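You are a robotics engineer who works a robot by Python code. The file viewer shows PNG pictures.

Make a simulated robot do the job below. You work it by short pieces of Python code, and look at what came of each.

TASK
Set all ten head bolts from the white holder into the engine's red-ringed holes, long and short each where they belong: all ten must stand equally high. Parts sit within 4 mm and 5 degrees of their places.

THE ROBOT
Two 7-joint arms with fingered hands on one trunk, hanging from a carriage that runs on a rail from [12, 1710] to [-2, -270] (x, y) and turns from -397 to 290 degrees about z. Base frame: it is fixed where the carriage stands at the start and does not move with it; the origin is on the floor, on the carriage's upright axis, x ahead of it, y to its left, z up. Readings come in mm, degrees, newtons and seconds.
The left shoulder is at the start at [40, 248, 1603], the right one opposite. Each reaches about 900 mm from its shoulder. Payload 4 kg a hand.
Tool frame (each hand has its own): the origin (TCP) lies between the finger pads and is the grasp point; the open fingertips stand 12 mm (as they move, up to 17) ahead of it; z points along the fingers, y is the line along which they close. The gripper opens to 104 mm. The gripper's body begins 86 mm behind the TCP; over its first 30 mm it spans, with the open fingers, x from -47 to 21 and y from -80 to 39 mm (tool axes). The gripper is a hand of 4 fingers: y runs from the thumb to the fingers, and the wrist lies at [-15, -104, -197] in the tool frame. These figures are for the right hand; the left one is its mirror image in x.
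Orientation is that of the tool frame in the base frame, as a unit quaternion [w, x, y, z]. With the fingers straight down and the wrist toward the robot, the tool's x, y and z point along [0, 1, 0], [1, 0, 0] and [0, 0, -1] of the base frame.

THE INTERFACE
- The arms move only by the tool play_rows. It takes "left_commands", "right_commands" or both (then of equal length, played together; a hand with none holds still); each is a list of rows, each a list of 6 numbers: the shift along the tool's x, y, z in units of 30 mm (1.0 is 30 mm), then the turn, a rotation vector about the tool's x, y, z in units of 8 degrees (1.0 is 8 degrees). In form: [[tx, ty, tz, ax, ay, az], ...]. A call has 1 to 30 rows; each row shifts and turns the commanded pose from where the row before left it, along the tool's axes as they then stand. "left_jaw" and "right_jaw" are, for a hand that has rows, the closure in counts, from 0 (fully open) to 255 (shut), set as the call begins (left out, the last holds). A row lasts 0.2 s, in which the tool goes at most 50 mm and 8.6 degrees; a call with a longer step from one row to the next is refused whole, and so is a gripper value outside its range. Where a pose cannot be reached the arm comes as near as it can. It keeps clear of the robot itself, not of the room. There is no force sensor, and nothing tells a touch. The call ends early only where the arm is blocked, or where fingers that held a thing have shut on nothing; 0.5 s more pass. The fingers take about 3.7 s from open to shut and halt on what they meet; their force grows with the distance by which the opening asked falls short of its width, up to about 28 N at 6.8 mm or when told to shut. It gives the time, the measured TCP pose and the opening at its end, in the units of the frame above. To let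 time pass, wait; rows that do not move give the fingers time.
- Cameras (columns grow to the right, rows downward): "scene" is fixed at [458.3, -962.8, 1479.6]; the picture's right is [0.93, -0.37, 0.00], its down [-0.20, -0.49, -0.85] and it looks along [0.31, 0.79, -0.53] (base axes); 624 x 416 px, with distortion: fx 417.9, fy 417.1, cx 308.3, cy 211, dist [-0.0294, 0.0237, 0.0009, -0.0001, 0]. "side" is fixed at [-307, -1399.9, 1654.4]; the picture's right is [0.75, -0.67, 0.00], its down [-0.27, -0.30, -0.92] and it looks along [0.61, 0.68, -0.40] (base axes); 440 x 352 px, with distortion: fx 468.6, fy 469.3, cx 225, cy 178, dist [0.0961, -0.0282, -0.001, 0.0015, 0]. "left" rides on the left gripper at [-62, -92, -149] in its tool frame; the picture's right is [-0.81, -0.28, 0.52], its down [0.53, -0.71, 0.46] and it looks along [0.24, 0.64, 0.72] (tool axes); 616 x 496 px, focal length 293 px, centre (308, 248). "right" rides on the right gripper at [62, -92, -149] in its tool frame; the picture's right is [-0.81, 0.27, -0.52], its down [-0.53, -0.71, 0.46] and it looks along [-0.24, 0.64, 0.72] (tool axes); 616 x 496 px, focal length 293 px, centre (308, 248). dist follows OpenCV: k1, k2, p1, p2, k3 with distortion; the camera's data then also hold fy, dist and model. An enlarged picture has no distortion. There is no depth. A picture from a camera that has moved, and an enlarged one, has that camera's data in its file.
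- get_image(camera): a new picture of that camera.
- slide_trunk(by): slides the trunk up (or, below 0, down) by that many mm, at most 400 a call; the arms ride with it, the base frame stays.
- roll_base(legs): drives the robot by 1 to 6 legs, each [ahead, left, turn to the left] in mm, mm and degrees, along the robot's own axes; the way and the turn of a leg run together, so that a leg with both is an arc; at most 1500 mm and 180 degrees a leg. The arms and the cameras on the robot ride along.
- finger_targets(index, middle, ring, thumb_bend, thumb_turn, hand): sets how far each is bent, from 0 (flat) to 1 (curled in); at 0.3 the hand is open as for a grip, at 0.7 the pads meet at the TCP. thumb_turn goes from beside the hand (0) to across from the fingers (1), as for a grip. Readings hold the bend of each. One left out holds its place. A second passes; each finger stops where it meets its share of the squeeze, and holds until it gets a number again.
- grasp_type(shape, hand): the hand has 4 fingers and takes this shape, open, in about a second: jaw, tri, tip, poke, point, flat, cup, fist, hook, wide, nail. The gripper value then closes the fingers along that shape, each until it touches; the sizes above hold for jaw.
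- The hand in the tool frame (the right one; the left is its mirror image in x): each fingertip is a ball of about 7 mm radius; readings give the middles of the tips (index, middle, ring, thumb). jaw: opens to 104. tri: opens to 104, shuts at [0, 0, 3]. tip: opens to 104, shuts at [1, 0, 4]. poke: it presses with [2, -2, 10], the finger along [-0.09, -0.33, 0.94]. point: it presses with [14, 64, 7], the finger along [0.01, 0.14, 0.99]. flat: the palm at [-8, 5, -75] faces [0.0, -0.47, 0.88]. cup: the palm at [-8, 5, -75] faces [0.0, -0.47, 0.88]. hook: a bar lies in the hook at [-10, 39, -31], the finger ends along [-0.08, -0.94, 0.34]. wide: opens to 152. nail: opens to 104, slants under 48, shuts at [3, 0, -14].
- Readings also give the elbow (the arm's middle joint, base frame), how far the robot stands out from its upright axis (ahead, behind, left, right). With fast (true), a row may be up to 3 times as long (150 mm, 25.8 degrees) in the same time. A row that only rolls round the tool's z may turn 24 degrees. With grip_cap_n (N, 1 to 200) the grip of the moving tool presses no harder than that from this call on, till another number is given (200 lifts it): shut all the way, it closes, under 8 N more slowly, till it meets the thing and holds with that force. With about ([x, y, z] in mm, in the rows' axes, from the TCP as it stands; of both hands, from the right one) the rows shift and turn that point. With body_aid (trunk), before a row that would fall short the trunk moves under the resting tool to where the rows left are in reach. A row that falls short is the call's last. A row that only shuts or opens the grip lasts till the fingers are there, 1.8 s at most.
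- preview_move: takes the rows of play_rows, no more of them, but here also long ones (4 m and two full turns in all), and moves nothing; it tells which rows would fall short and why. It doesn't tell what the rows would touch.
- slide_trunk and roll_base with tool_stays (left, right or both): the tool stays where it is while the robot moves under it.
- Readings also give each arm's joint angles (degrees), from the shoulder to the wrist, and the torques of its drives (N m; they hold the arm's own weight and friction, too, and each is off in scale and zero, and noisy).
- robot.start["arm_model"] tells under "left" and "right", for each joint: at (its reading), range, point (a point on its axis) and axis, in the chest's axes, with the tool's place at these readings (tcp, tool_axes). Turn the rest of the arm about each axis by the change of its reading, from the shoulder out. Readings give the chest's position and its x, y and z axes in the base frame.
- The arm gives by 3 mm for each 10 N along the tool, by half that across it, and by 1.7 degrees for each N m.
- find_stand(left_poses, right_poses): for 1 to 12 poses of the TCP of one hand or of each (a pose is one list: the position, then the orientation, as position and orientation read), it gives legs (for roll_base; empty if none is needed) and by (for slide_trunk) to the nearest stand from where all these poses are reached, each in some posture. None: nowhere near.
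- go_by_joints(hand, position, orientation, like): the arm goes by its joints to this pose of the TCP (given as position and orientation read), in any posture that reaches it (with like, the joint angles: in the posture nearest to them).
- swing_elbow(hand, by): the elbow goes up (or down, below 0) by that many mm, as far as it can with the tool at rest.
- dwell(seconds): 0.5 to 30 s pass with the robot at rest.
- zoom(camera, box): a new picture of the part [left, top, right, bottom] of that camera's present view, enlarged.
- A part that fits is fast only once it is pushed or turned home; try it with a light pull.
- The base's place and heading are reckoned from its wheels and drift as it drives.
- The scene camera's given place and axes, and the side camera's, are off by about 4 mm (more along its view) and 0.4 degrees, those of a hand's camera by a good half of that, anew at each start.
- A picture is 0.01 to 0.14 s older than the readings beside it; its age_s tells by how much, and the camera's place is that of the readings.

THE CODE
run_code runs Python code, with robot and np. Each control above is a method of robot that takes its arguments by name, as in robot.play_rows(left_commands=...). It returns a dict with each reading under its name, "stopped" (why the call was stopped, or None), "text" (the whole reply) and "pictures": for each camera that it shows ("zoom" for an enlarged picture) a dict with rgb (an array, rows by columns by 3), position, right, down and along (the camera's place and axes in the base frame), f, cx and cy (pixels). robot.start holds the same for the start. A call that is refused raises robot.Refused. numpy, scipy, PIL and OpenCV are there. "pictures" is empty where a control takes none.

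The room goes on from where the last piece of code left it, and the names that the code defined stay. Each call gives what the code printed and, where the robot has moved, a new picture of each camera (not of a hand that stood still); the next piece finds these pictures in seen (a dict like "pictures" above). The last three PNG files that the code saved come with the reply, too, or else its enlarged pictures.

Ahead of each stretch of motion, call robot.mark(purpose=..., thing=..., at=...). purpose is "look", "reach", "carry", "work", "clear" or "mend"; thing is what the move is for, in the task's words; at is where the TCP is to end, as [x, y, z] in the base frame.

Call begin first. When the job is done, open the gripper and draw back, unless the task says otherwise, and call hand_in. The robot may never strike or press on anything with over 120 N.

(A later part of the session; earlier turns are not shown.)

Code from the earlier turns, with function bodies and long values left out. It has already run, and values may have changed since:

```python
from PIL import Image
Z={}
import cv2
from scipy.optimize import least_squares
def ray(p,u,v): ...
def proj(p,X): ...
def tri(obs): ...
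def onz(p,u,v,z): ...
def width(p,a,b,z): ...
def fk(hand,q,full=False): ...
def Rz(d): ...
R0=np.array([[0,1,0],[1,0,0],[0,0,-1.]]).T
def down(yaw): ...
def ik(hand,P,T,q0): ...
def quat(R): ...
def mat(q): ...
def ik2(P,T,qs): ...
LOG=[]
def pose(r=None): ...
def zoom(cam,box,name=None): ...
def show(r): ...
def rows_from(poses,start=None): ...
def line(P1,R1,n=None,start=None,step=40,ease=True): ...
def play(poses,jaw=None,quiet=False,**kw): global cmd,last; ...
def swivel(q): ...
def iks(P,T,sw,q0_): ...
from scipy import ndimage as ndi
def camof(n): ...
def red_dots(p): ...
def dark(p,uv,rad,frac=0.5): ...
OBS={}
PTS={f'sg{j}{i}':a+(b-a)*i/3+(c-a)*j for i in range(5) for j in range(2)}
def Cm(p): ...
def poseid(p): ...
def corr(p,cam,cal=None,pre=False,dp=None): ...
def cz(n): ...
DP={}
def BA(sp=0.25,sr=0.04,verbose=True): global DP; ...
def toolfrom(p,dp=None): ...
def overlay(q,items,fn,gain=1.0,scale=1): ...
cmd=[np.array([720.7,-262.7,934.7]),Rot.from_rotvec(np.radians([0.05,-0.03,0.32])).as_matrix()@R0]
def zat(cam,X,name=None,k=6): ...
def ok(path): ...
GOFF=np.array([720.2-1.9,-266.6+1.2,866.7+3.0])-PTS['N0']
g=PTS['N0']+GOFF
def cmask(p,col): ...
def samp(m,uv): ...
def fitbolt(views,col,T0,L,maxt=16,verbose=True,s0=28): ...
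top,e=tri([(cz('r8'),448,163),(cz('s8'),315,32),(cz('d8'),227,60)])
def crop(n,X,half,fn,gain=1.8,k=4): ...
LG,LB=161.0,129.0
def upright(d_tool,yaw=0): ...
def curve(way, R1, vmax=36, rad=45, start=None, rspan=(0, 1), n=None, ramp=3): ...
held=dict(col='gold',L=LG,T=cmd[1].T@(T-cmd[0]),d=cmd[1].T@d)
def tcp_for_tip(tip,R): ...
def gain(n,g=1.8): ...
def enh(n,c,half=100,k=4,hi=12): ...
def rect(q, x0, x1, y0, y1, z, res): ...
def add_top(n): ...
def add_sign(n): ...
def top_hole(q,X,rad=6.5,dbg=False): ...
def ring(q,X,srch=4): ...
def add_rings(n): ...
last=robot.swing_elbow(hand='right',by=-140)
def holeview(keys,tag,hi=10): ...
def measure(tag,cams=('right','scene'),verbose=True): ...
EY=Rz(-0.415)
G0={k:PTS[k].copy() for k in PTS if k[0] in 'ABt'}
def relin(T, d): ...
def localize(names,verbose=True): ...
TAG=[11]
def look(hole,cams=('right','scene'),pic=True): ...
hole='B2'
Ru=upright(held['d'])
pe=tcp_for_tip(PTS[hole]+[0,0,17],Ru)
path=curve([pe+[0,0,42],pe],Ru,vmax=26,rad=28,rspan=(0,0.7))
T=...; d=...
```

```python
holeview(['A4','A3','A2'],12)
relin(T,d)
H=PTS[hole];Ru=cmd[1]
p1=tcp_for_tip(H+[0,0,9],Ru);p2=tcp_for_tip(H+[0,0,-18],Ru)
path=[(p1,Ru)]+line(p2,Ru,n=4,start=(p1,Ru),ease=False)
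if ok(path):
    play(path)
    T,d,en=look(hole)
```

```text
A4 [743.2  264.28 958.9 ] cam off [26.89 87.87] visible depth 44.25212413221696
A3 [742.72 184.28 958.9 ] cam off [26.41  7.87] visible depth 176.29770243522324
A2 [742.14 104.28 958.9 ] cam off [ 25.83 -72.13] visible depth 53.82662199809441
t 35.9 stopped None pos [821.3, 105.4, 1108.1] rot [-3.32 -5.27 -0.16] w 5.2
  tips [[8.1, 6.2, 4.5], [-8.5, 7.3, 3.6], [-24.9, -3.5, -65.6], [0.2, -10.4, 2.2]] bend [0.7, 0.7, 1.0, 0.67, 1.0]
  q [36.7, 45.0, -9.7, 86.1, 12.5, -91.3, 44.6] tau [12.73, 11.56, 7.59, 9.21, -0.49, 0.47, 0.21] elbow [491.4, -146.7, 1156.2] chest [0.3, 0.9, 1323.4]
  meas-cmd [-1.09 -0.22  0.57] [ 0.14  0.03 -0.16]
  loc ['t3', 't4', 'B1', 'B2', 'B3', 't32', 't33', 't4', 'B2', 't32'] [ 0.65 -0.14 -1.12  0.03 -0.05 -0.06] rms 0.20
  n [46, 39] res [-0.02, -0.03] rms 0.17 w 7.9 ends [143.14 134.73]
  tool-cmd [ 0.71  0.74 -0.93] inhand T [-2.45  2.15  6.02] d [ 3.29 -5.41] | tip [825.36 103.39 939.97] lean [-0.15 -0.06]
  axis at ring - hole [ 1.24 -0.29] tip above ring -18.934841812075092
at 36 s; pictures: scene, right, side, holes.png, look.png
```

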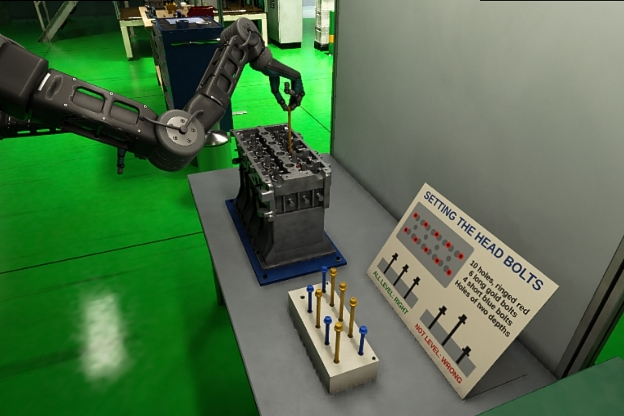

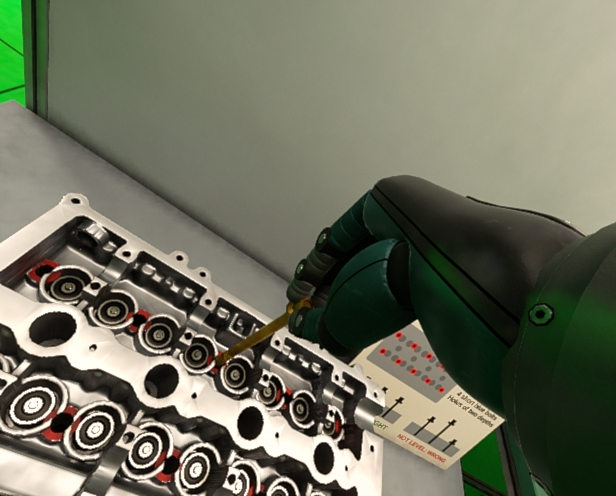

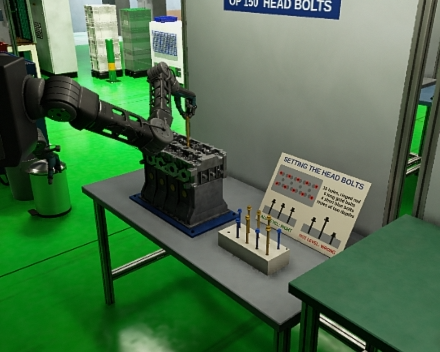

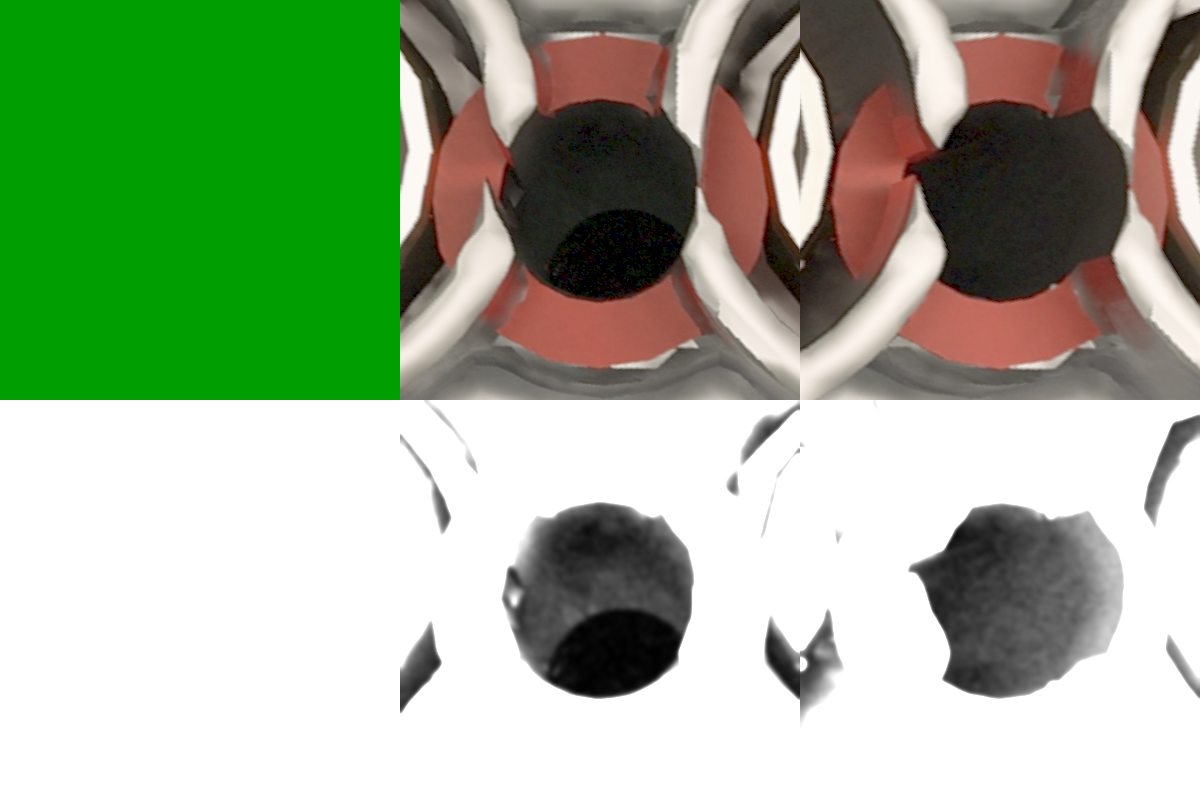

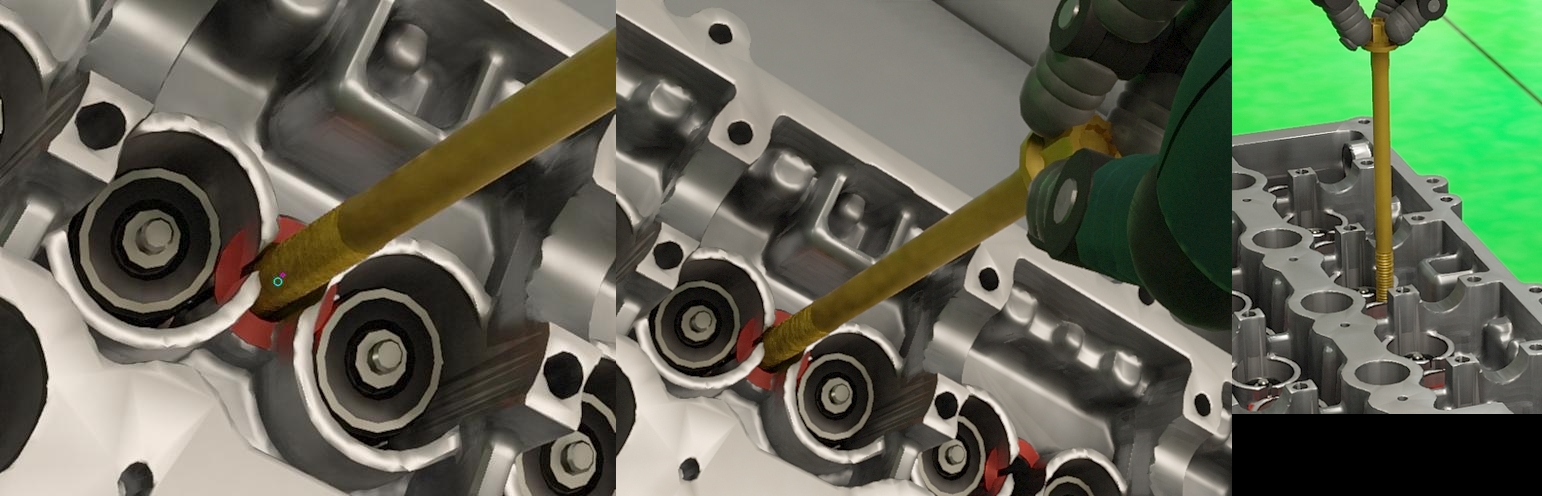

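```python
def head_z(q,col,T,d,span=(-45,40)):
    m=cmask(q,col);v=T-q['position'];v/=np.linalg.norm(v);nn=np.cross(d,v);nn/=np.linalg.norm(nn);c=v@d;out=[]
    for lat in (-6.2,6.2):
        s=np.arange(span[1],span[0],-0.05);pr=samp(m,proj(q,T+s[:,None]*d+lat*nn))>0.5
        pr=ndi.binary_opening(pr,np.ones(25))
        if pr.any() and not pr[0]: out.append((T+(s[pr.argmax()]-6.17*c/np.sqrt(1-c*c)-11.5)*d)[2])
    return np.array(out)
dz=np.array([0,0,-1.])
print(head_z(cz('s4'),'gold',PTS['N0'],dz),PTS['N0'],head_z(cz('s4'),'blue',PTS['F0'],dz,(-10,25)),PTS['F0'])
TZ=3.8
def measure(tag,cams=('right','scene'),verbose=True):
    ns=[]
    mid=cmd[0]+cmd[1]@(held['T']+held['d']*held['L']*0.42)
    for c in cams:
        n={'right':'r','scene':'s','side':'d'}[c]+str(tag);ns.append(n)
        if c=='right': zat(c,cmd[0]+cmd[1]@(held['T']+held['d']*held['L']*0.37),n,3.6)
        else: zat(c,mid,n)
    P,R=toolfrom(Z[ns[0]],DP.get(poseid(Z[ns[0]])))
    T,d,en=fitbolt([cz(n) for n in ns],held['col'],P+R@np.array([-1.5,2.2,TZ]),held['L'])
    hz=head_z(cz(f's{tag}'),held['col'],T,d,(-25,28))
    if len(hz): T=T+d*(hz.min()-T[2])/d[2] if np.ptp(hz)>1.5 else T+d*(hz.mean()-T[2])/d[2]
    print('  tool-cmd',P-cmd[0],'inhand T',R.T@(T-P),'d',np.degrees(R.T@d)[:2],'| head z',hz,'cmd z - head',round(cmd[0][2]-T[2],2),'tip',T+held['L']*d,'lean',np.degrees(d)[:2])
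    return T,d,en,P,R
T,d,en=look(hole,pic=False)
relin(T,d)
path=line(tcp_for_tip(H+[0.4,0,-42],Ru),Ru,n=4)
if ok(path):
    play(path)
    T,d,en=look(hole)
```

```text
[866.57 866.42] [ 721.75 -266.36  865.89] [836.34 835.44] [ 777.58 -266.59  833.74]
  loc ['t3', 't4', 'B1', 'B2', 'B3', 't32', 't33', 't4', 'B2', 't32'] [ 0.65 -0.14 -1.14  0.03 -0.05 -0.06] rms 0.20
  n [47, 40] res [-0.02, -0.01] rms 0.18 w 8.0 ends [145.28 137.13]
  tool-cmd [ 0.71  0.74 -0.94] inhand T [-2.65  2.49  1.36] d [ 3.26 -5.37] | head z [1105.75 1105.5 ] cmd z - head 1.91 tip [825.4  103.39 944.63] lean [-0.1  -0.09]
  axis at ring - hole [ 1.27 -0.29] tip above ring -14.27315338321057
t 37.1 stopped None pos [820.9, 105.1, 1079.2] rot [-3.32 -5.27 -0.16] w 5.2
  tips [[8.1, 6.2, 4.5], [-8.5, 7.3, 3.6], [-24.9, -3.5, -65.6], [0.2, -10.4, 2.2]] bend [0.7, 0.7, 1.0, 0.67, 1.0]
  q [33.7, 44.4, -9.5, 85.6, 11.7, -88.5, 46.0] tau [12.58, 11.39, 7.48, 9.5, -0.47, 0.42, 0.16] elbow [486.8, -150.6, 1140.4] chest [0.3, 0.9, 1323.4]
  meas-cmd [-0.64 -0.83 -0.61] [ 0.14  0.03 -0.16]
  loc ['t4', 'B2', 'B3', 't32', 't33', 't4', 'B2', 't32'] [ 0.11 -1.   -1.82  0.07 -0.01 -0.17] rms 0.12
  n [31, 29] res [-0.02, -0.03] rms 0.17 w 7.8 ends [128.33 134.35]
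  tool-cmd [ 1.14  0.43 -2.36] inhand T [-2.5   2.29  1.2 ] d [ 3.16 -5.24] | head z [1076.71 1076.51] cmd z - head 3.2 tip [824.95 103.33 915.61] lean [-0.04 -0.17]
  axis at ring - hole [ 0.82 -0.24] tip above ring -43.289528515504685
at 37 s; pictures: scene, right, side, look.png
```

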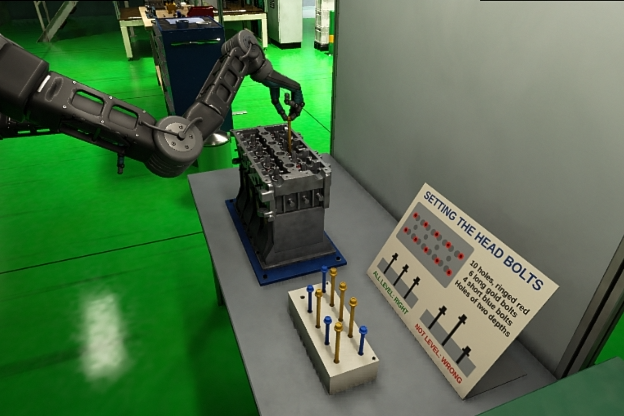

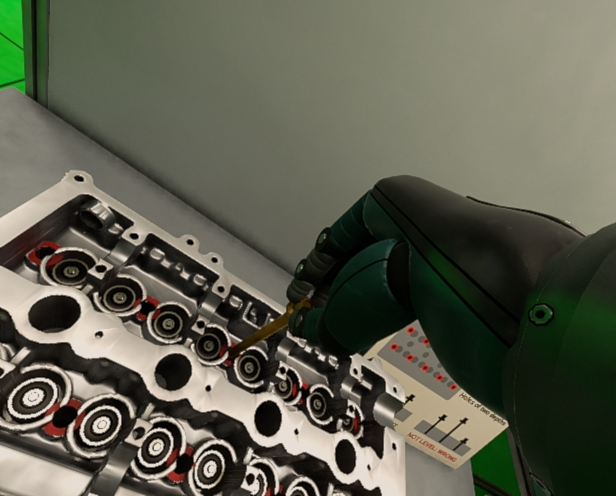

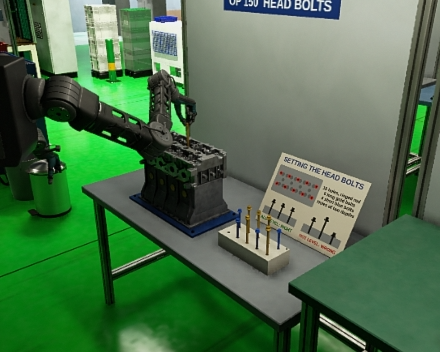

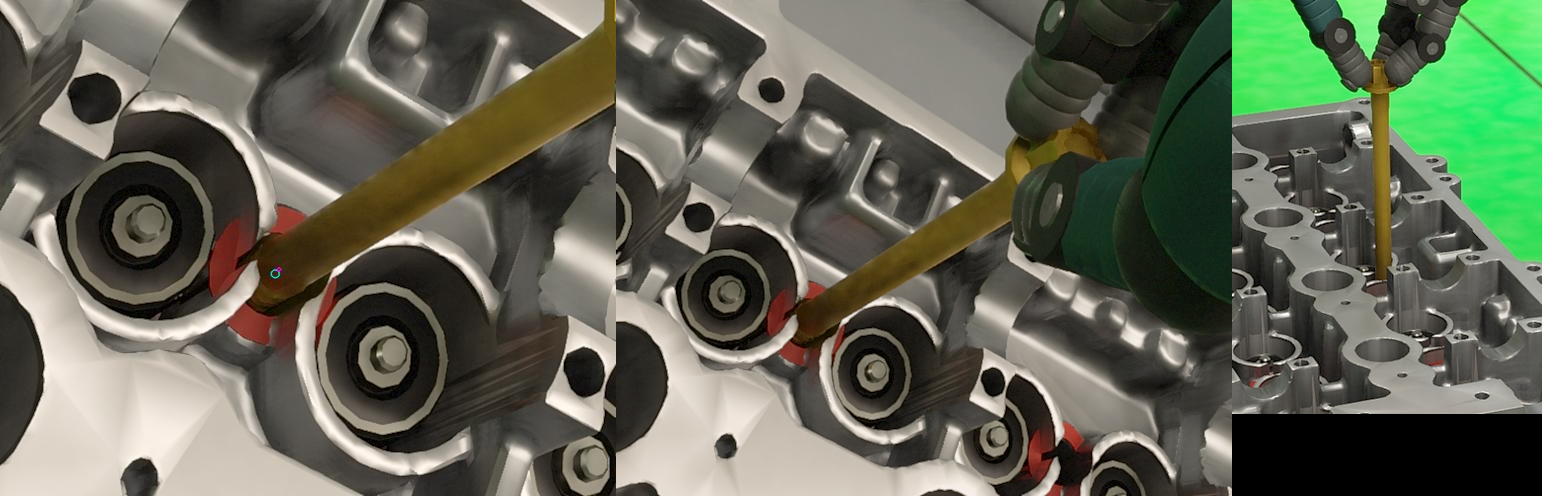

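```python
TZ=1.5
path=line(cmd[0]+[-0.3,0,-12],Ru,n=3,ease=False)
play(path)
T,d,en=look(hole)
```

```text
t 38.2 stopped None pos [820.5, 106.4, 1068.0] rot [-3.32 -5.27 -0.16] w 4.5
  tips [[8.1, 6.2, 4.5], [-9.2, 8.9, 3.3], [-24.9, -3.5, -65.6], [-1.6, -10.6, 2.7]] bend [0.7, 0.7, 1.0, 0.68, 1.0]
  q [32.7, 44.1, -9.5, 85.3, 11.3, -87.4, 46.5] tau [12.62, 11.8, 7.33, 9.4, -0.46, 0.38, 0.16] elbow [484.6, -155.5, 1140.4] chest [0.4, 0.9, 1323.4]
  meas-cmd [-0.74  0.47  0.19] [ 0.14  0.03 -0.16]
  loc ['t4', 'B3', 't32', 't33', 't4', 'B2', 't32'] [ 1.04 -0.21 -1.25  0.11 -0.03 -0.05] rms 0.12
  n [29, 26] res [-0.04, -0.01] rms 0.18 w 7.8 ends [128.53 134.29]
  tool-cmd [ 1.15  0.56 -1.  ] inhand T [-2.72  2.73  2.18] d [ 3.75 -5.49] | head z [1064.83 1065.28] cmd z - head 2.75 tip [824.78 105.12 904.06] lean [-0.18  0.52]
  axis at ring - hole [0.79 0.92] tip above ring -54.839257655011124
at 38 s; pictures: scene, right, side, look.png
```

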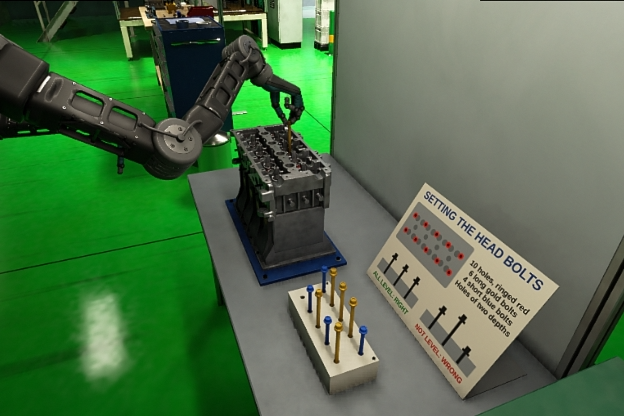

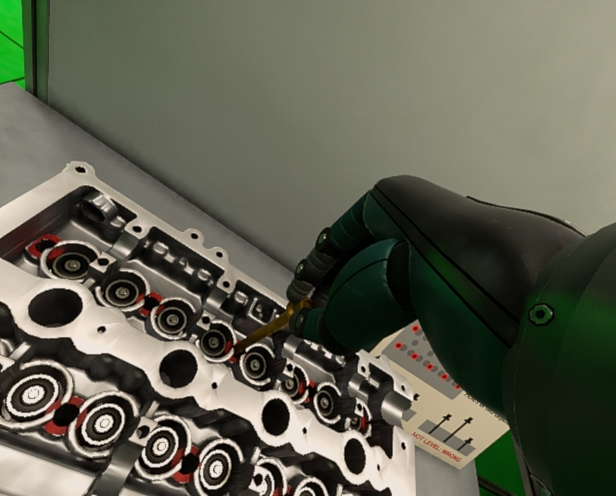

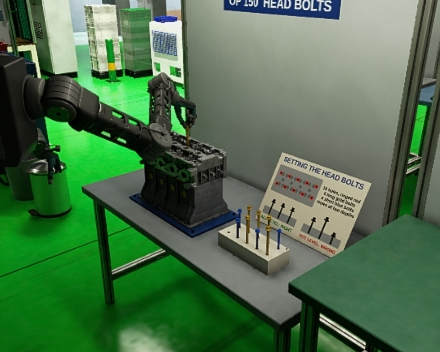

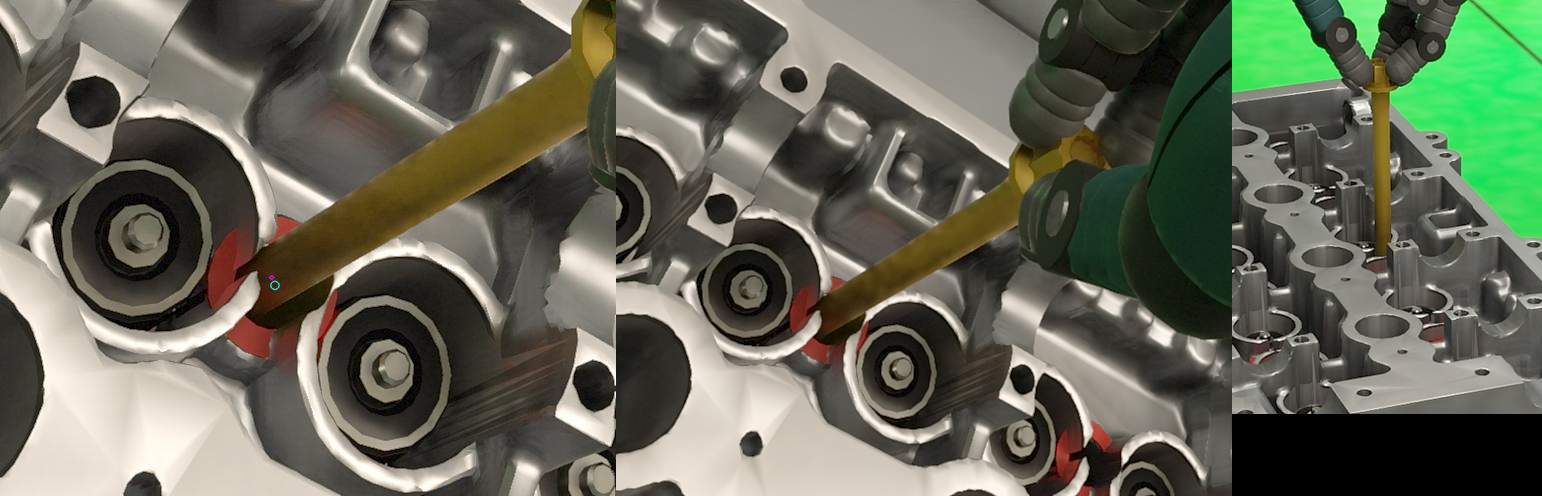

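```python
path=line(cmd[0]+[-0.6,-0.3,-18],Ru,n=3,ease=False)
play(path)
T,d,en=look(hole)
```

```text
t 39.3 stopped None pos [819.7, 105.9, 1050.4] rot [-3.32 -5.27 -0.16] w 4.4
  tips [[9.7, 6.9, 3.9], [-9.2, 8.9, 3.3], [-24.9, -3.5, -65.6], [-1.0, -9.6, 2.0]] bend [0.7, 0.69, 1.0, 0.68, 1.0]
  q [31.0, 43.5, -9.6, 84.8, 10.6, -85.5, 47.5] tau [12.89, 11.29, 7.11, 8.89, -0.52, 0.45, 0.13] elbow [482.9, -155.2, 1132.4] chest [0.4, 0.8, 1323.4]
  meas-cmd [-0.94  0.27  0.59] [ 0.14  0.03 -0.16]
  loc ['t4', 'B2', 'B3', 't32', 't33', 'B2', 't32'] [ 1.08 -0.83 -1.53  0.04 -0.03 -0.02] rms 0.12
  n [24, 0] res [-0.0, 0.0] rms 0.00 w 7.8 ends [-70031378.97       135.25]
  tool-cmd [ 0.32  1.01 -1.14] inhand T [-2.58  3.79  4.04] d [-19.41  28.57] | head z [1045.16] cmd z - head 4.64 tip [916.76  41.91 928.19] lean [ 32.62 -22.04]
  axis at ring - hole [ 68.53 -45.53] tip above ring -30.711559732639444
at 39 s; pictures: scene, right, side, look.png
```

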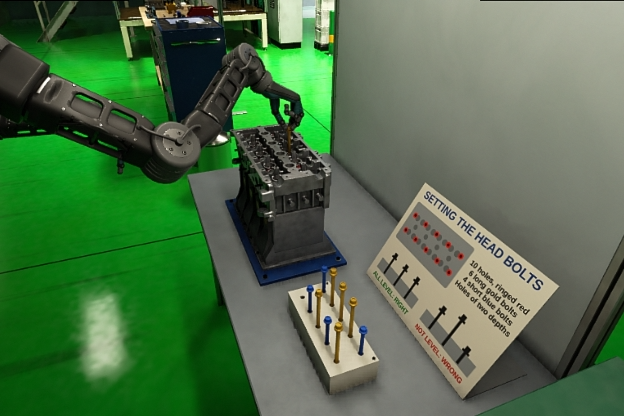

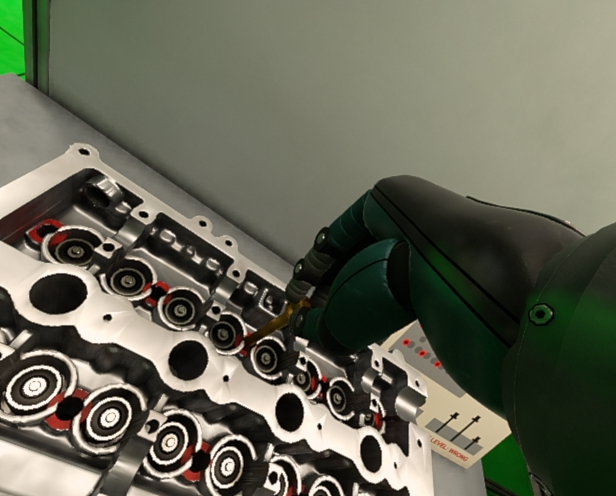

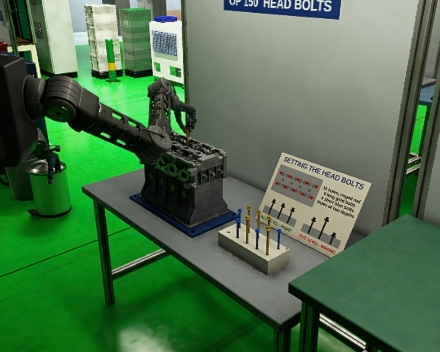

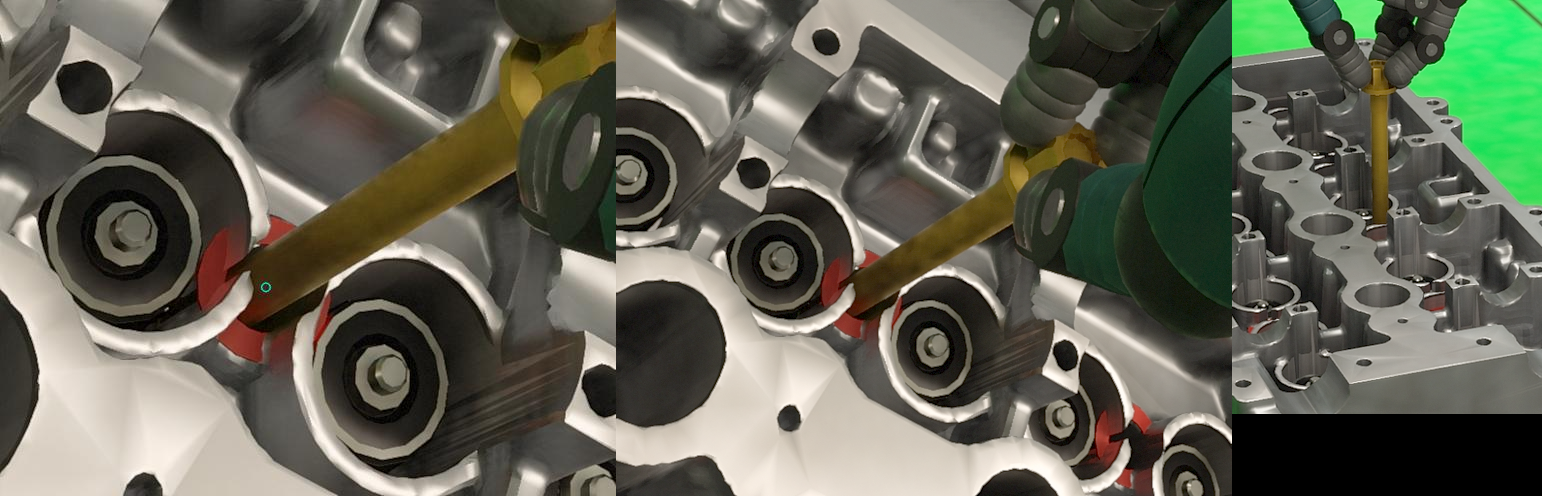

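```python
def fitbolt(views,col,T0,L,maxt=16,verbose=True,s0=24,zmin=None):
    ms=[cmask(q,col) for q in views]
    if zmin is None: zmin=968 if T0[1]>-110 else 760
    Lv=min(L-5,T0[2]-zmin);ss=np.linspace(s0,Lv,24)
    a=np.tan(np.radians(np.arange(-maxt,maxt+.1,0.5)));AX,AY=np.meshgrid(a,a);D=np.stack([AX.ravel(),AY.ravel(),-np.ones(AX.size)],1);D/=np.linalg.norm(D,axis=1)[:,None]
    X=T0+ss[None,:,None]*D[:,None,:];sc=0
    for q,m in zip(views,ms):
        ppm=q['f']/((T0-q['position'])@q['along'])
        sc=sc+samp(cv2.GaussianBlur(m.astype(np.float32),(0,0),2.2*ppm),proj(q,X.reshape(-1,3))).reshape(len(D),-1).sum(1)
    d=D[sc.argmax()];T=T0.copy();d0=d.copy()
    for it in range(3):
        obs=[]
        for vi,(q,m) in enumerate(zip(views,ms)):
            for s in np.linspace(s0,Lv-2,50):
                X=T+s*d;v=X-q['position'];v/=np.linalg.norm(v);nn=np.cross(d,v);nn/=np.linalg.norm(nn)
                t=np.linspace(-12,12,241);pr=samp(m,proj(q,X+t[:,None]*nn))>0.5
                lab,k=ndi.label(ndi.binary_closing(pr,np.ones(9)))
                for j in range(1,k+1):
                    tt=t[lab==j];w=tt[-1]-tt[0]+0.1
                    if 7.0<w<9.4 and abs(tt.mean())<7: obs.append((vi,X+tt.mean()*nn,w,s))
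        O=np.array([views[o[0]]['position'] for o in obs]);Y=np.array([o[1] for o in obs])
        def f(x):
            T_=T+[x[0],x[1],0];d_=d+[x[2]/100,x[3]/100,0];d_/=np.linalg.norm(d_)
            nn=np.cross(d_,Y-O);nn/=np.linalg.norm(nn,axis=1)[:,None]
            return np.r_[((T_-O)*nn).sum(1),(T_-T0)[:2]*0.03,(d_-d0)[:2]*1.0]
        r=least_squares(f,np.zeros(4),loss='soft_l1',f_scale=0.15);x=r.x
        T=T+[x[0],x[1],0];d=d+[x[2]/100,x[3]/100,0];d/=np.linalg.norm(d)
    ends=[]
    for q,m in zip(views,ms):
        s=np.arange(L-25,L+25,0.1);pr=samp(m,proj(q,T+s[:,None]*d))>0.5
        pr=ndi.binary_closing(np.r_[np.ones(20,bool),pr],np.ones(15))[20:]
        i=np.argmin(pr);v=T+L*d-q['position'];v/=np.linalg.norm(v);c=v@d
        ends.append(s[i]-3.3*c/np.sqrt(1-c*c))
    cnt=[sum(o[0]==i for o in obs) for i in range(len(views))];fitbolt.good=sorted(cnt)[-2]>=15
    if verbose: print('  n',cnt,'res',[round(float(np.mean([e for e,o in zip(r.fun,obs) if o[0]==i] or [0])),2) for i in range(len(views))],'rms %.2f'%np.sqrt(np.mean(r.fun**2)),'w %.1f'%np.mean([o[2] for o in obs]),'ends',np.array(ends))
    return T,d,ends
T,d,en=look(hole,pic=False)
robot.mark(purpose='clear',thing='long gold head bolt in its hole',at=cmd[0].tolist())
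play([(cmd[0],cmd[1])],jaw=195)
zat('scene',H+[0,0,60],'sx');print(head_z(cz('sx'),'gold',H+[0,0,80],dz,(-30,60)))
zat('right',H+[0,0,60],'rx',4);zat('side',H+[0,0,60],'dx')
```

```text
loc ['t4', 'B2', 'B3', 't32', 't33', 'B2', 't32'] [ 1.09 -0.83 -1.53  0.04 -0.02 -0.02] rms 0.12
  n [47, 48] res [-0.01, -0.02] rms 0.12 w 7.7 ends [128.6  134.23]
  tool-cmd [ 0.32  1.01 -1.14] inhand T [-2.62  2.88  3.21] d [ 3.98 -5.68] | head z [1046.3 1045.5] cmd z - head 3.91 tip [823.26 105.74 884.91] lean [-0.3   0.67]
  axis at ring - hole [-0.5   1.17] tip above ring -73.98779478526001
t 40.5 stopped None pos [819.8, 106.1, 1050.5] rot [-3.32 -5.27 -0.16] w 26.4
  tips [[7.7, 20.1, 3.8], [-8.2, 20.0, 3.2], [-25.0, -7.4, -55.5], [-0.6, -19.2, 2.4]] bend [0.6, 0.61, 0.96, 0.6, 1.0]
  q [31.1, 43.5, -9.5, 84.7, 10.7, -85.5, 47.4] tau [12.39, 11.72, 6.93, 8.77, -0.45, 0.35, 0.13] elbow [480.9, -153.1, 1135.6] chest [0.4, 0.9, 1323.4]
  meas-cmd [-0.84  0.47  0.69] [ 0.14  0.03 -0.16]
[1001.46 1004.06]
at 41 s; pictures: scene, right, side, 183_zoom.png, 185_zoom.png, 186_zoom.png
```

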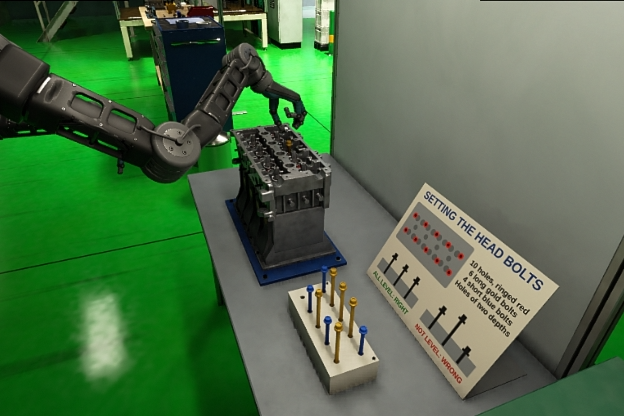

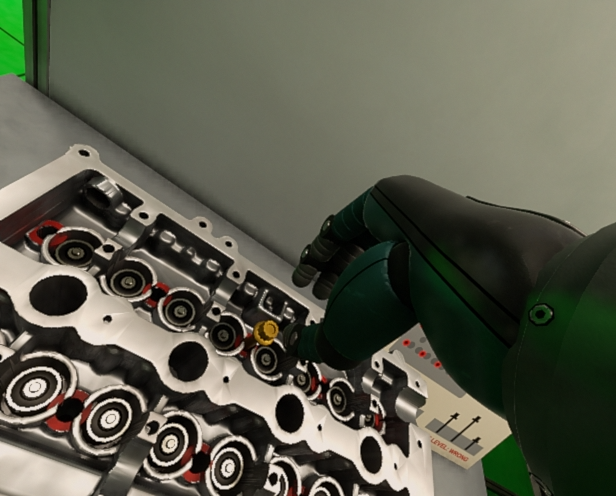

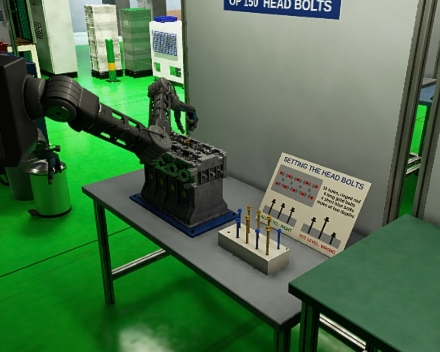

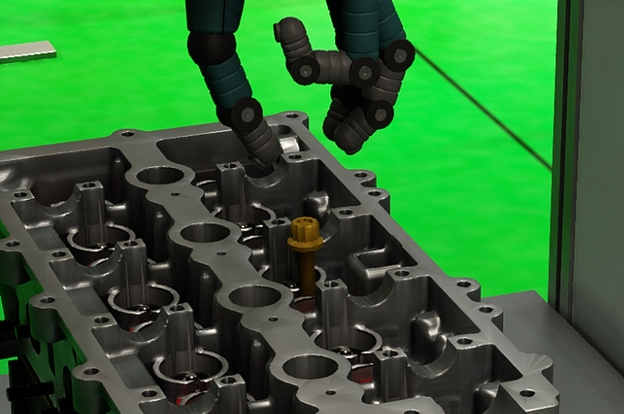

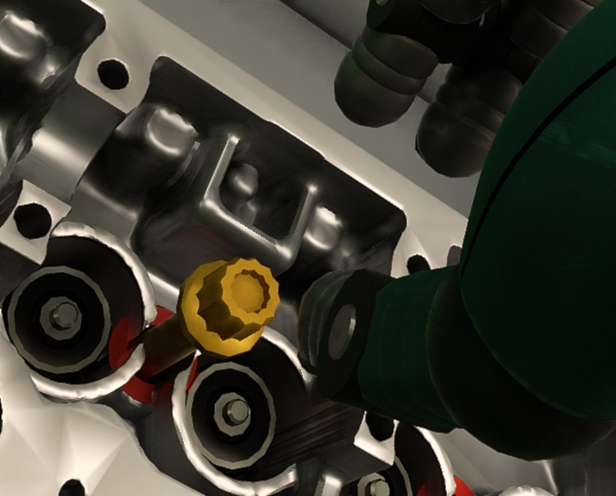

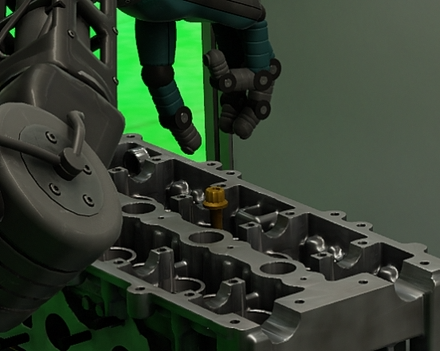

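```python
zat('right',H+[0,15,10],'rx_e',3);localize(['rx_e','rx'])
print('B2 head',tri([(cz('rx'),249,291),(cz('sx'),305,221),(cz('dx'),215,190)]))
STATE={'B2':'gold'}
# reference of the first grasp
P,R=toolfrom(Z['r5_tips']);q=corr(Z['r5_tips'],'right')
T,d,_=fitbolt([q,cz('s5')],'gold',PTS['N0'],LG);print('ref before correction',T-P,'wanted about',T-P-[-1.9,1.2,3])
def fetch(b,col,jaw=198):
    global g
    g=PTS[b]+GOFF
    robot.mark(purpose='reach',thing=('long gold' if col=='gold' else 'short blue')+' head bolt in the white holder',at=g.round(1).tolist())
    c=cmd[0];way=[]
    if c[2]<1045: way.append([c[0],c[1],1052])
    if c[1]>-30: way.append([c[0]+(g[0]-c[0])*(c[1]+110)/(c[1]-g[1]),-110,1052])
    else: way.append([c[0]+(g[0]-c[0])*0.3,-135,1048])
    way+=[g+[0,0,70],g]
    path=curve(way,R0,vmax=44,rad=([22] if len(way)==4 else [])+[70,40],rspan=(0.05,0.7))
    if not ok(path): return False
    play(path,jaw=jaw);print('  swivel',swivel(last['right_joint angles']))
    return gcheck(b,col)
def gcheck(b,col):
    TAG[0]+=1;t=TAG[0]
    zat('right',cmd[0]-[0,0,30],f'r{t}',4);zat('scene',cmd[0]-[0,0,35],f's{t}')
    P,R=toolfrom(Z[f'r{t}'])
    T,d,_=fitbolt([cz(f'r{t}'),cz(f's{t}')],col,PTS[b],LG if col=='gold' else LB,maxt=3)
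    print('  tool-cmd',P-cmd[0],'bolt-tool',T-P,'bolt-map',T-PTS[b])
    Image.fromarray(np.hstack([crop(f'r{t}',T-[0,0,5],150,None,k=2),crop(f's{t}',T-[0,0,5],100,None,k=3)])).save('look.png')
    return T-P
GOFF=np.array([-3.0,0.4,3.0])
e=fetch('F1','gold')
```

```text
loc ['B2', 'B3', 't32', 't33', 'B2', 't32', 't33'] [ 1.36 -0.61 -0.85  0.04 -0.03 -0.  ] rms 0.10
B2 head (array([ 822.47,  105.36, 1002.33]), [0.83402731110246, 0.7637637606146329, 0.2721392563427036])
  n [50, 44] res [0.0, -0.0] rms 0.02 w 7.5 ends [126.86 132.57]
ref before correction [ 1.71 -0.42 -0.95] wanted about [ 3.61 -1.62 -3.95]
t 44.2 stopped None pos [774.2, -315.4, 867.6] rot [0. 0. 0.] w 22.9
  tips [[8.9, 19.0, 4.1], [-9.2, 19.1, 4.0], [-25.1, -6.9, -55.4], [-0.2, -19.0, 2.8]] bend [0.6, 0.61, 0.95, 0.61, 1.0]
  q [-26.2, 35.7, 50.6, 79.5, 39.4, -52.4, 5.0] tau [0.7, 17.98, 7.48, 9.87, -0.01, 0.46, 0.17] elbow [315.3, -335.6, 1090.1] chest [0.5, 0.9, 1323.9]
  meas-cmd [-0.24  0.87 -0.75] [0. 0. 0.]
  swivel 49.46605090221966
  n [50, 50] res [-0.0, -0.0] rms 0.03 w 7.5 ends [127.   132.45]
  tool-cmd [-0.16  0.67 -1.3 ] bolt-tool [ 3.47 -0.77 -1.7 ] bolt-map [0.31 0.3  0.  ]
at 44 s; pictures: scene, right, side, look.png
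```

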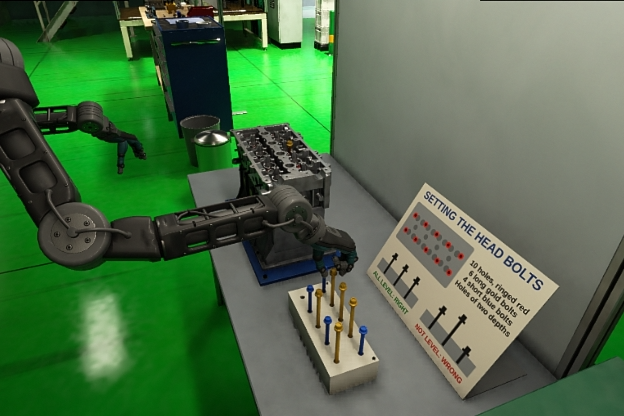

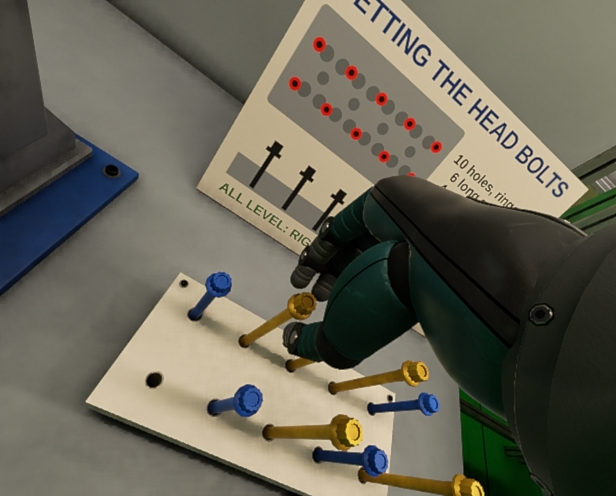

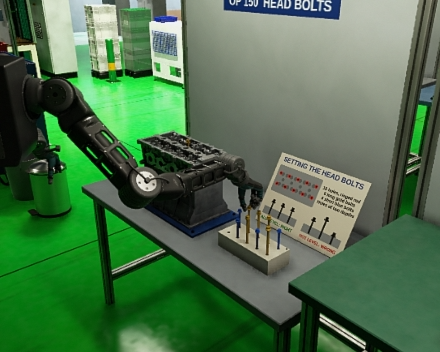

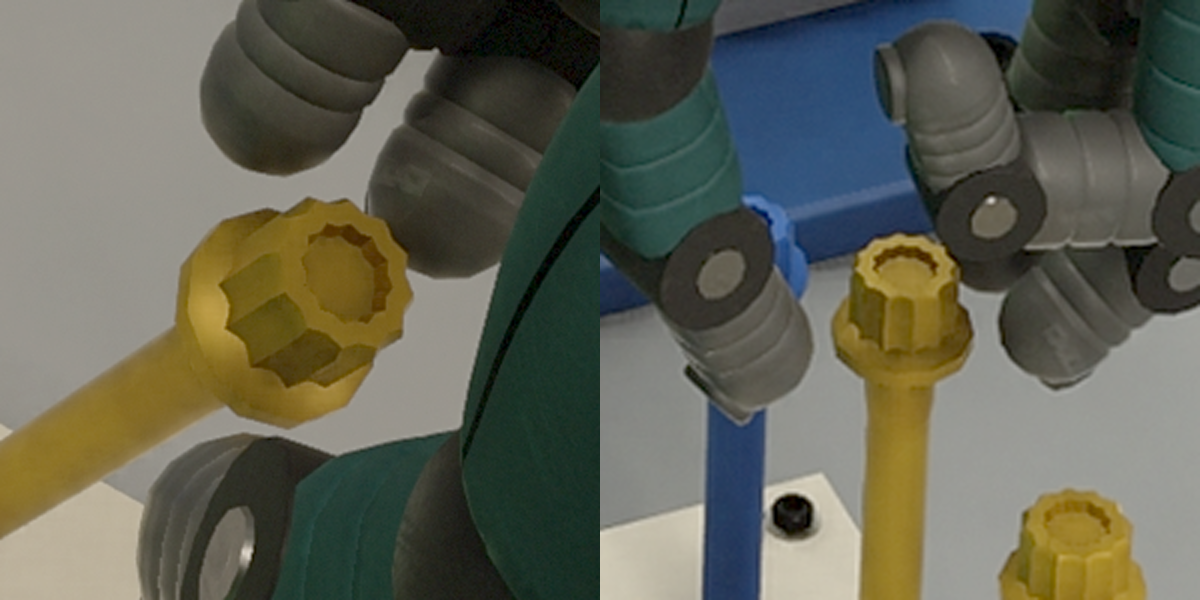

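```python
WANT=np.array([3.0,-0.7,-2.7])
def grip(e,col,cap=10):
    global held
    c=np.clip(e-WANT,-3,3)*0.8;p=cmd[0]+c
    play([(p,cmd[1])]*3,jaw=255,grip_cap_n=cap)
    held=dict(col=col,L=LG if col=='gold' else LB,T=np.array([-1.5,2.5,2.5]),d=np.array([0,0,1.]))
grip(e,'gold')
hole='B3'
robot.mark(purpose='carry',thing='long gold head bolt to a red-ringed hole',at=(PTS[hole]+[-3,1,50]).round(1).tolist())
path=line(cmd[0]+[0,0,110],R0,n=7)
if ok(path): play(path)
TAG[0]+=1;T,d,en,P,R=measure(TAG[0],('right','scene','side'))
def grippic(T):
    zat('scene',T,'st');zat('side',T,'dt');zat('right',T,'rt')
    Image.fromarray(np.hstack([crop('rt',T-[0,0,5],200,None,k=1,gain=2.2),crop('st',T-[0,0,5],50,None,k=4,gain=2.2),crop('dt',T-[0,0,5],40,None,k=5,gain=2.2)])).save('grip.png')
grippic(T)
```

```text
t 45.9 stopped None pos [774.9, -314.4, 869.3] rot [ 0.   -0.16  0.  ] w 1.4
  tips [[8.8, 6.6, 3.4], [-8.9, 9.0, 4.7], [-24.9, -7.4, -62.2], [-0.7, -11.9, 3.2]] bend [0.7, 0.68, 1.0, 0.69, 1.0]
  q [-26.3, 35.7, 50.7, 79.7, 39.4, -52.5, 5.0] tau [0.09, 16.09, 7.31, 8.76, 0.03, 0.3, 0.13] elbow [314.7, -335.3, 1089.3] chest [0.6, 0.9, 1323.9]
  meas-cmd [0.09 1.92 0.15] [ 0.   -0.16  0.  ]
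t 47.8 stopped None pos [773.0, -316.8, 979.2] rot [0. 0. 0.] w 1.8
  tips [[9.0, 6.2, 4.0], [-9.2, 9.2, 5.1], [-24.8, -3.6, -65.8], [0.3, -11.2, 3.2]] bend [0.69, 0.68, 1.0, 0.68, 1.0]
  q [-30.6, 39.4, 60.0, 91.2, 42.2, -66.7, 8.3] tau [0.91, 18.54, 8.3, 8.93, 0.04, 0.59, 0.11] elbow [323.5, -354.6, 1113.3] chest [0.3, 0.9, 1323.8]
  meas-cmd [-1.81 -0.48  0.05] [0. 0. 0.]
  n [46, 50, 46] res [0.0, 0.02, -0.02] rms 0.06 w 7.7 ends [166.8  162.6  183.58]
  tool-cmd [-1.22  1.   -1.06] inhand T [-2.25  2.61  2.16] d [ 0.57 -2.49] | head z [975.93] cmd z - head 3.22 tip [ 769.45 -315.67  815.08] lean [-2.41  0.68]
at 48 s; pictures: scene, right, side, grip.png
```

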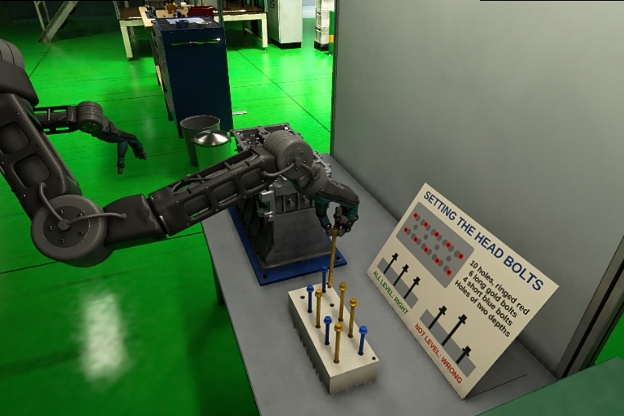

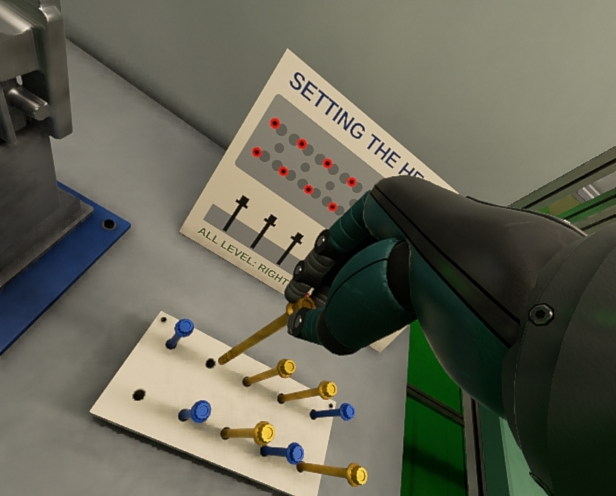

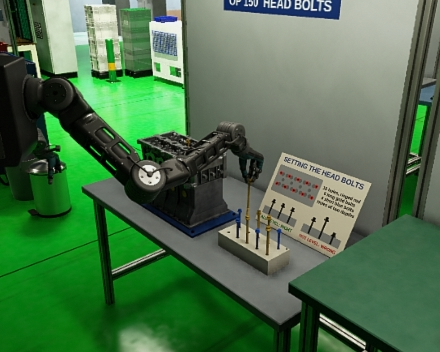

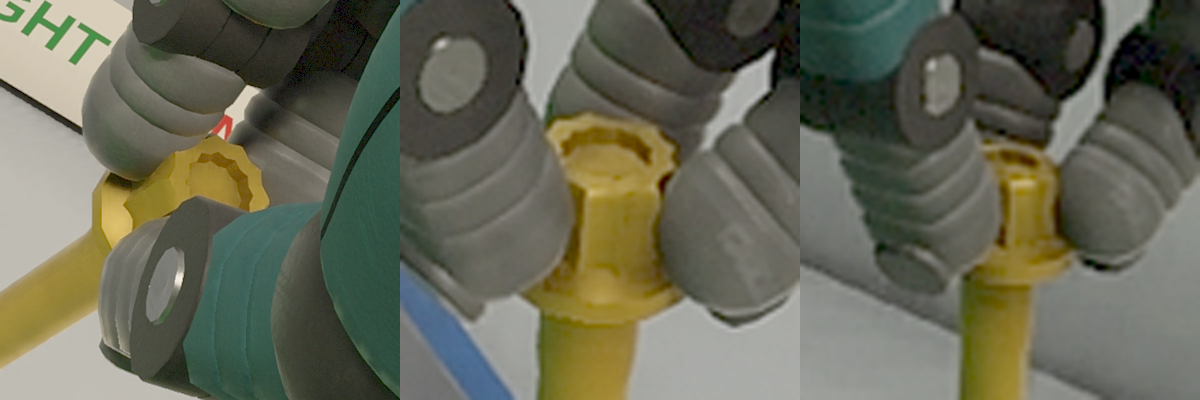

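```python
def tipz(path): return np.array([p+R@(held['T']+held['L']*held['d']) for p,R in path])
def carry(hole,hover=33,lift=None):
    Ru=upright(held['d']);H=PTS[hole]
    pe=tcp_for_tip(H+[0,0,hover],Ru);zc=tcp_for_tip([0,0,1026],Ru)[2];c=cmd[0]
    way=[];rad=[]
    if lift: way.append(c+[0,0,lift]);rad.append(45)
    yk=-190;way+=[[c[0]+(pe[0]-c[0])*(yk-c[1])/(pe[1]-c[1]),yk,zc],[pe[0],pe[1],zc],pe];rad+=[70,26]
    path=curve(way,Ru,vmax=38,rad=rad,rspan=(0.25 if lift else 0,0.8))
    tp=tipz(path);over=tp[(tp[:,1]>-125)];print('rows',len(path),'min tip over engine',over[:-3,2].min() if len(over)>3 else None)
    if not ok(path): return None
    play(path);print('  swivel',swivel(last['right_joint angles']))
    return look(hole)
relin(T,d)
T,d,en=carry(hole)
```

```text
rows 20 min tip over engine 1025.9901518353436
t 52.3 stopped None pos [822.3, 186.0, 1156.6] rot [-0.57 -2.35  0.16] w 2.4
  tips [[9.4, 7.3, 5.2], [-9.4, 9.2, 4.4], [-24.8, -3.6, -65.8], [0.3, -11.2, 3.2]] bend [0.69, 0.68, 1.0, 0.68, 1.0]
  q [-55.2, 133.3, 36.0, 73.4, 80.7, -59.1, 77.6] tau [15.85, 6.79, 8.32, -5.45, -0.58, 0.19, 0.2] elbow [521.0, -113.2, 1437.6] chest [0.5, 0.0, 1322.4]
  meas-cmd [-0.91  1.02  0.56] [0.11 0.06 0.16]
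  swivel 124.96498923132202
  loc ['B3', 'B4', 't32', 't33', 't42', 't43', 'B3', 't32', 't42'] [ 0.49  0.7   0.09  0.18 -0.09  0.03] rms 0.09
  n [44, 16] res [-0.0, -0.03] rms 0.15 w 8.1 ends [165.69 161.94]
  tool-cmd [ 0.77  1.08 -0.57] inhand T [-1.78  2.08  1.84] d [-2.21 -2.53] | head z [1153.74] cmd z - head 2.3 tip [825.62 176.52 992.93] lean [-0.19 -2.76]
  axis at ring - hole [ 0.76 -8.82] tip above ring 34.02770028641123
at 52 s; pictures: scene, right, side, look.png
```

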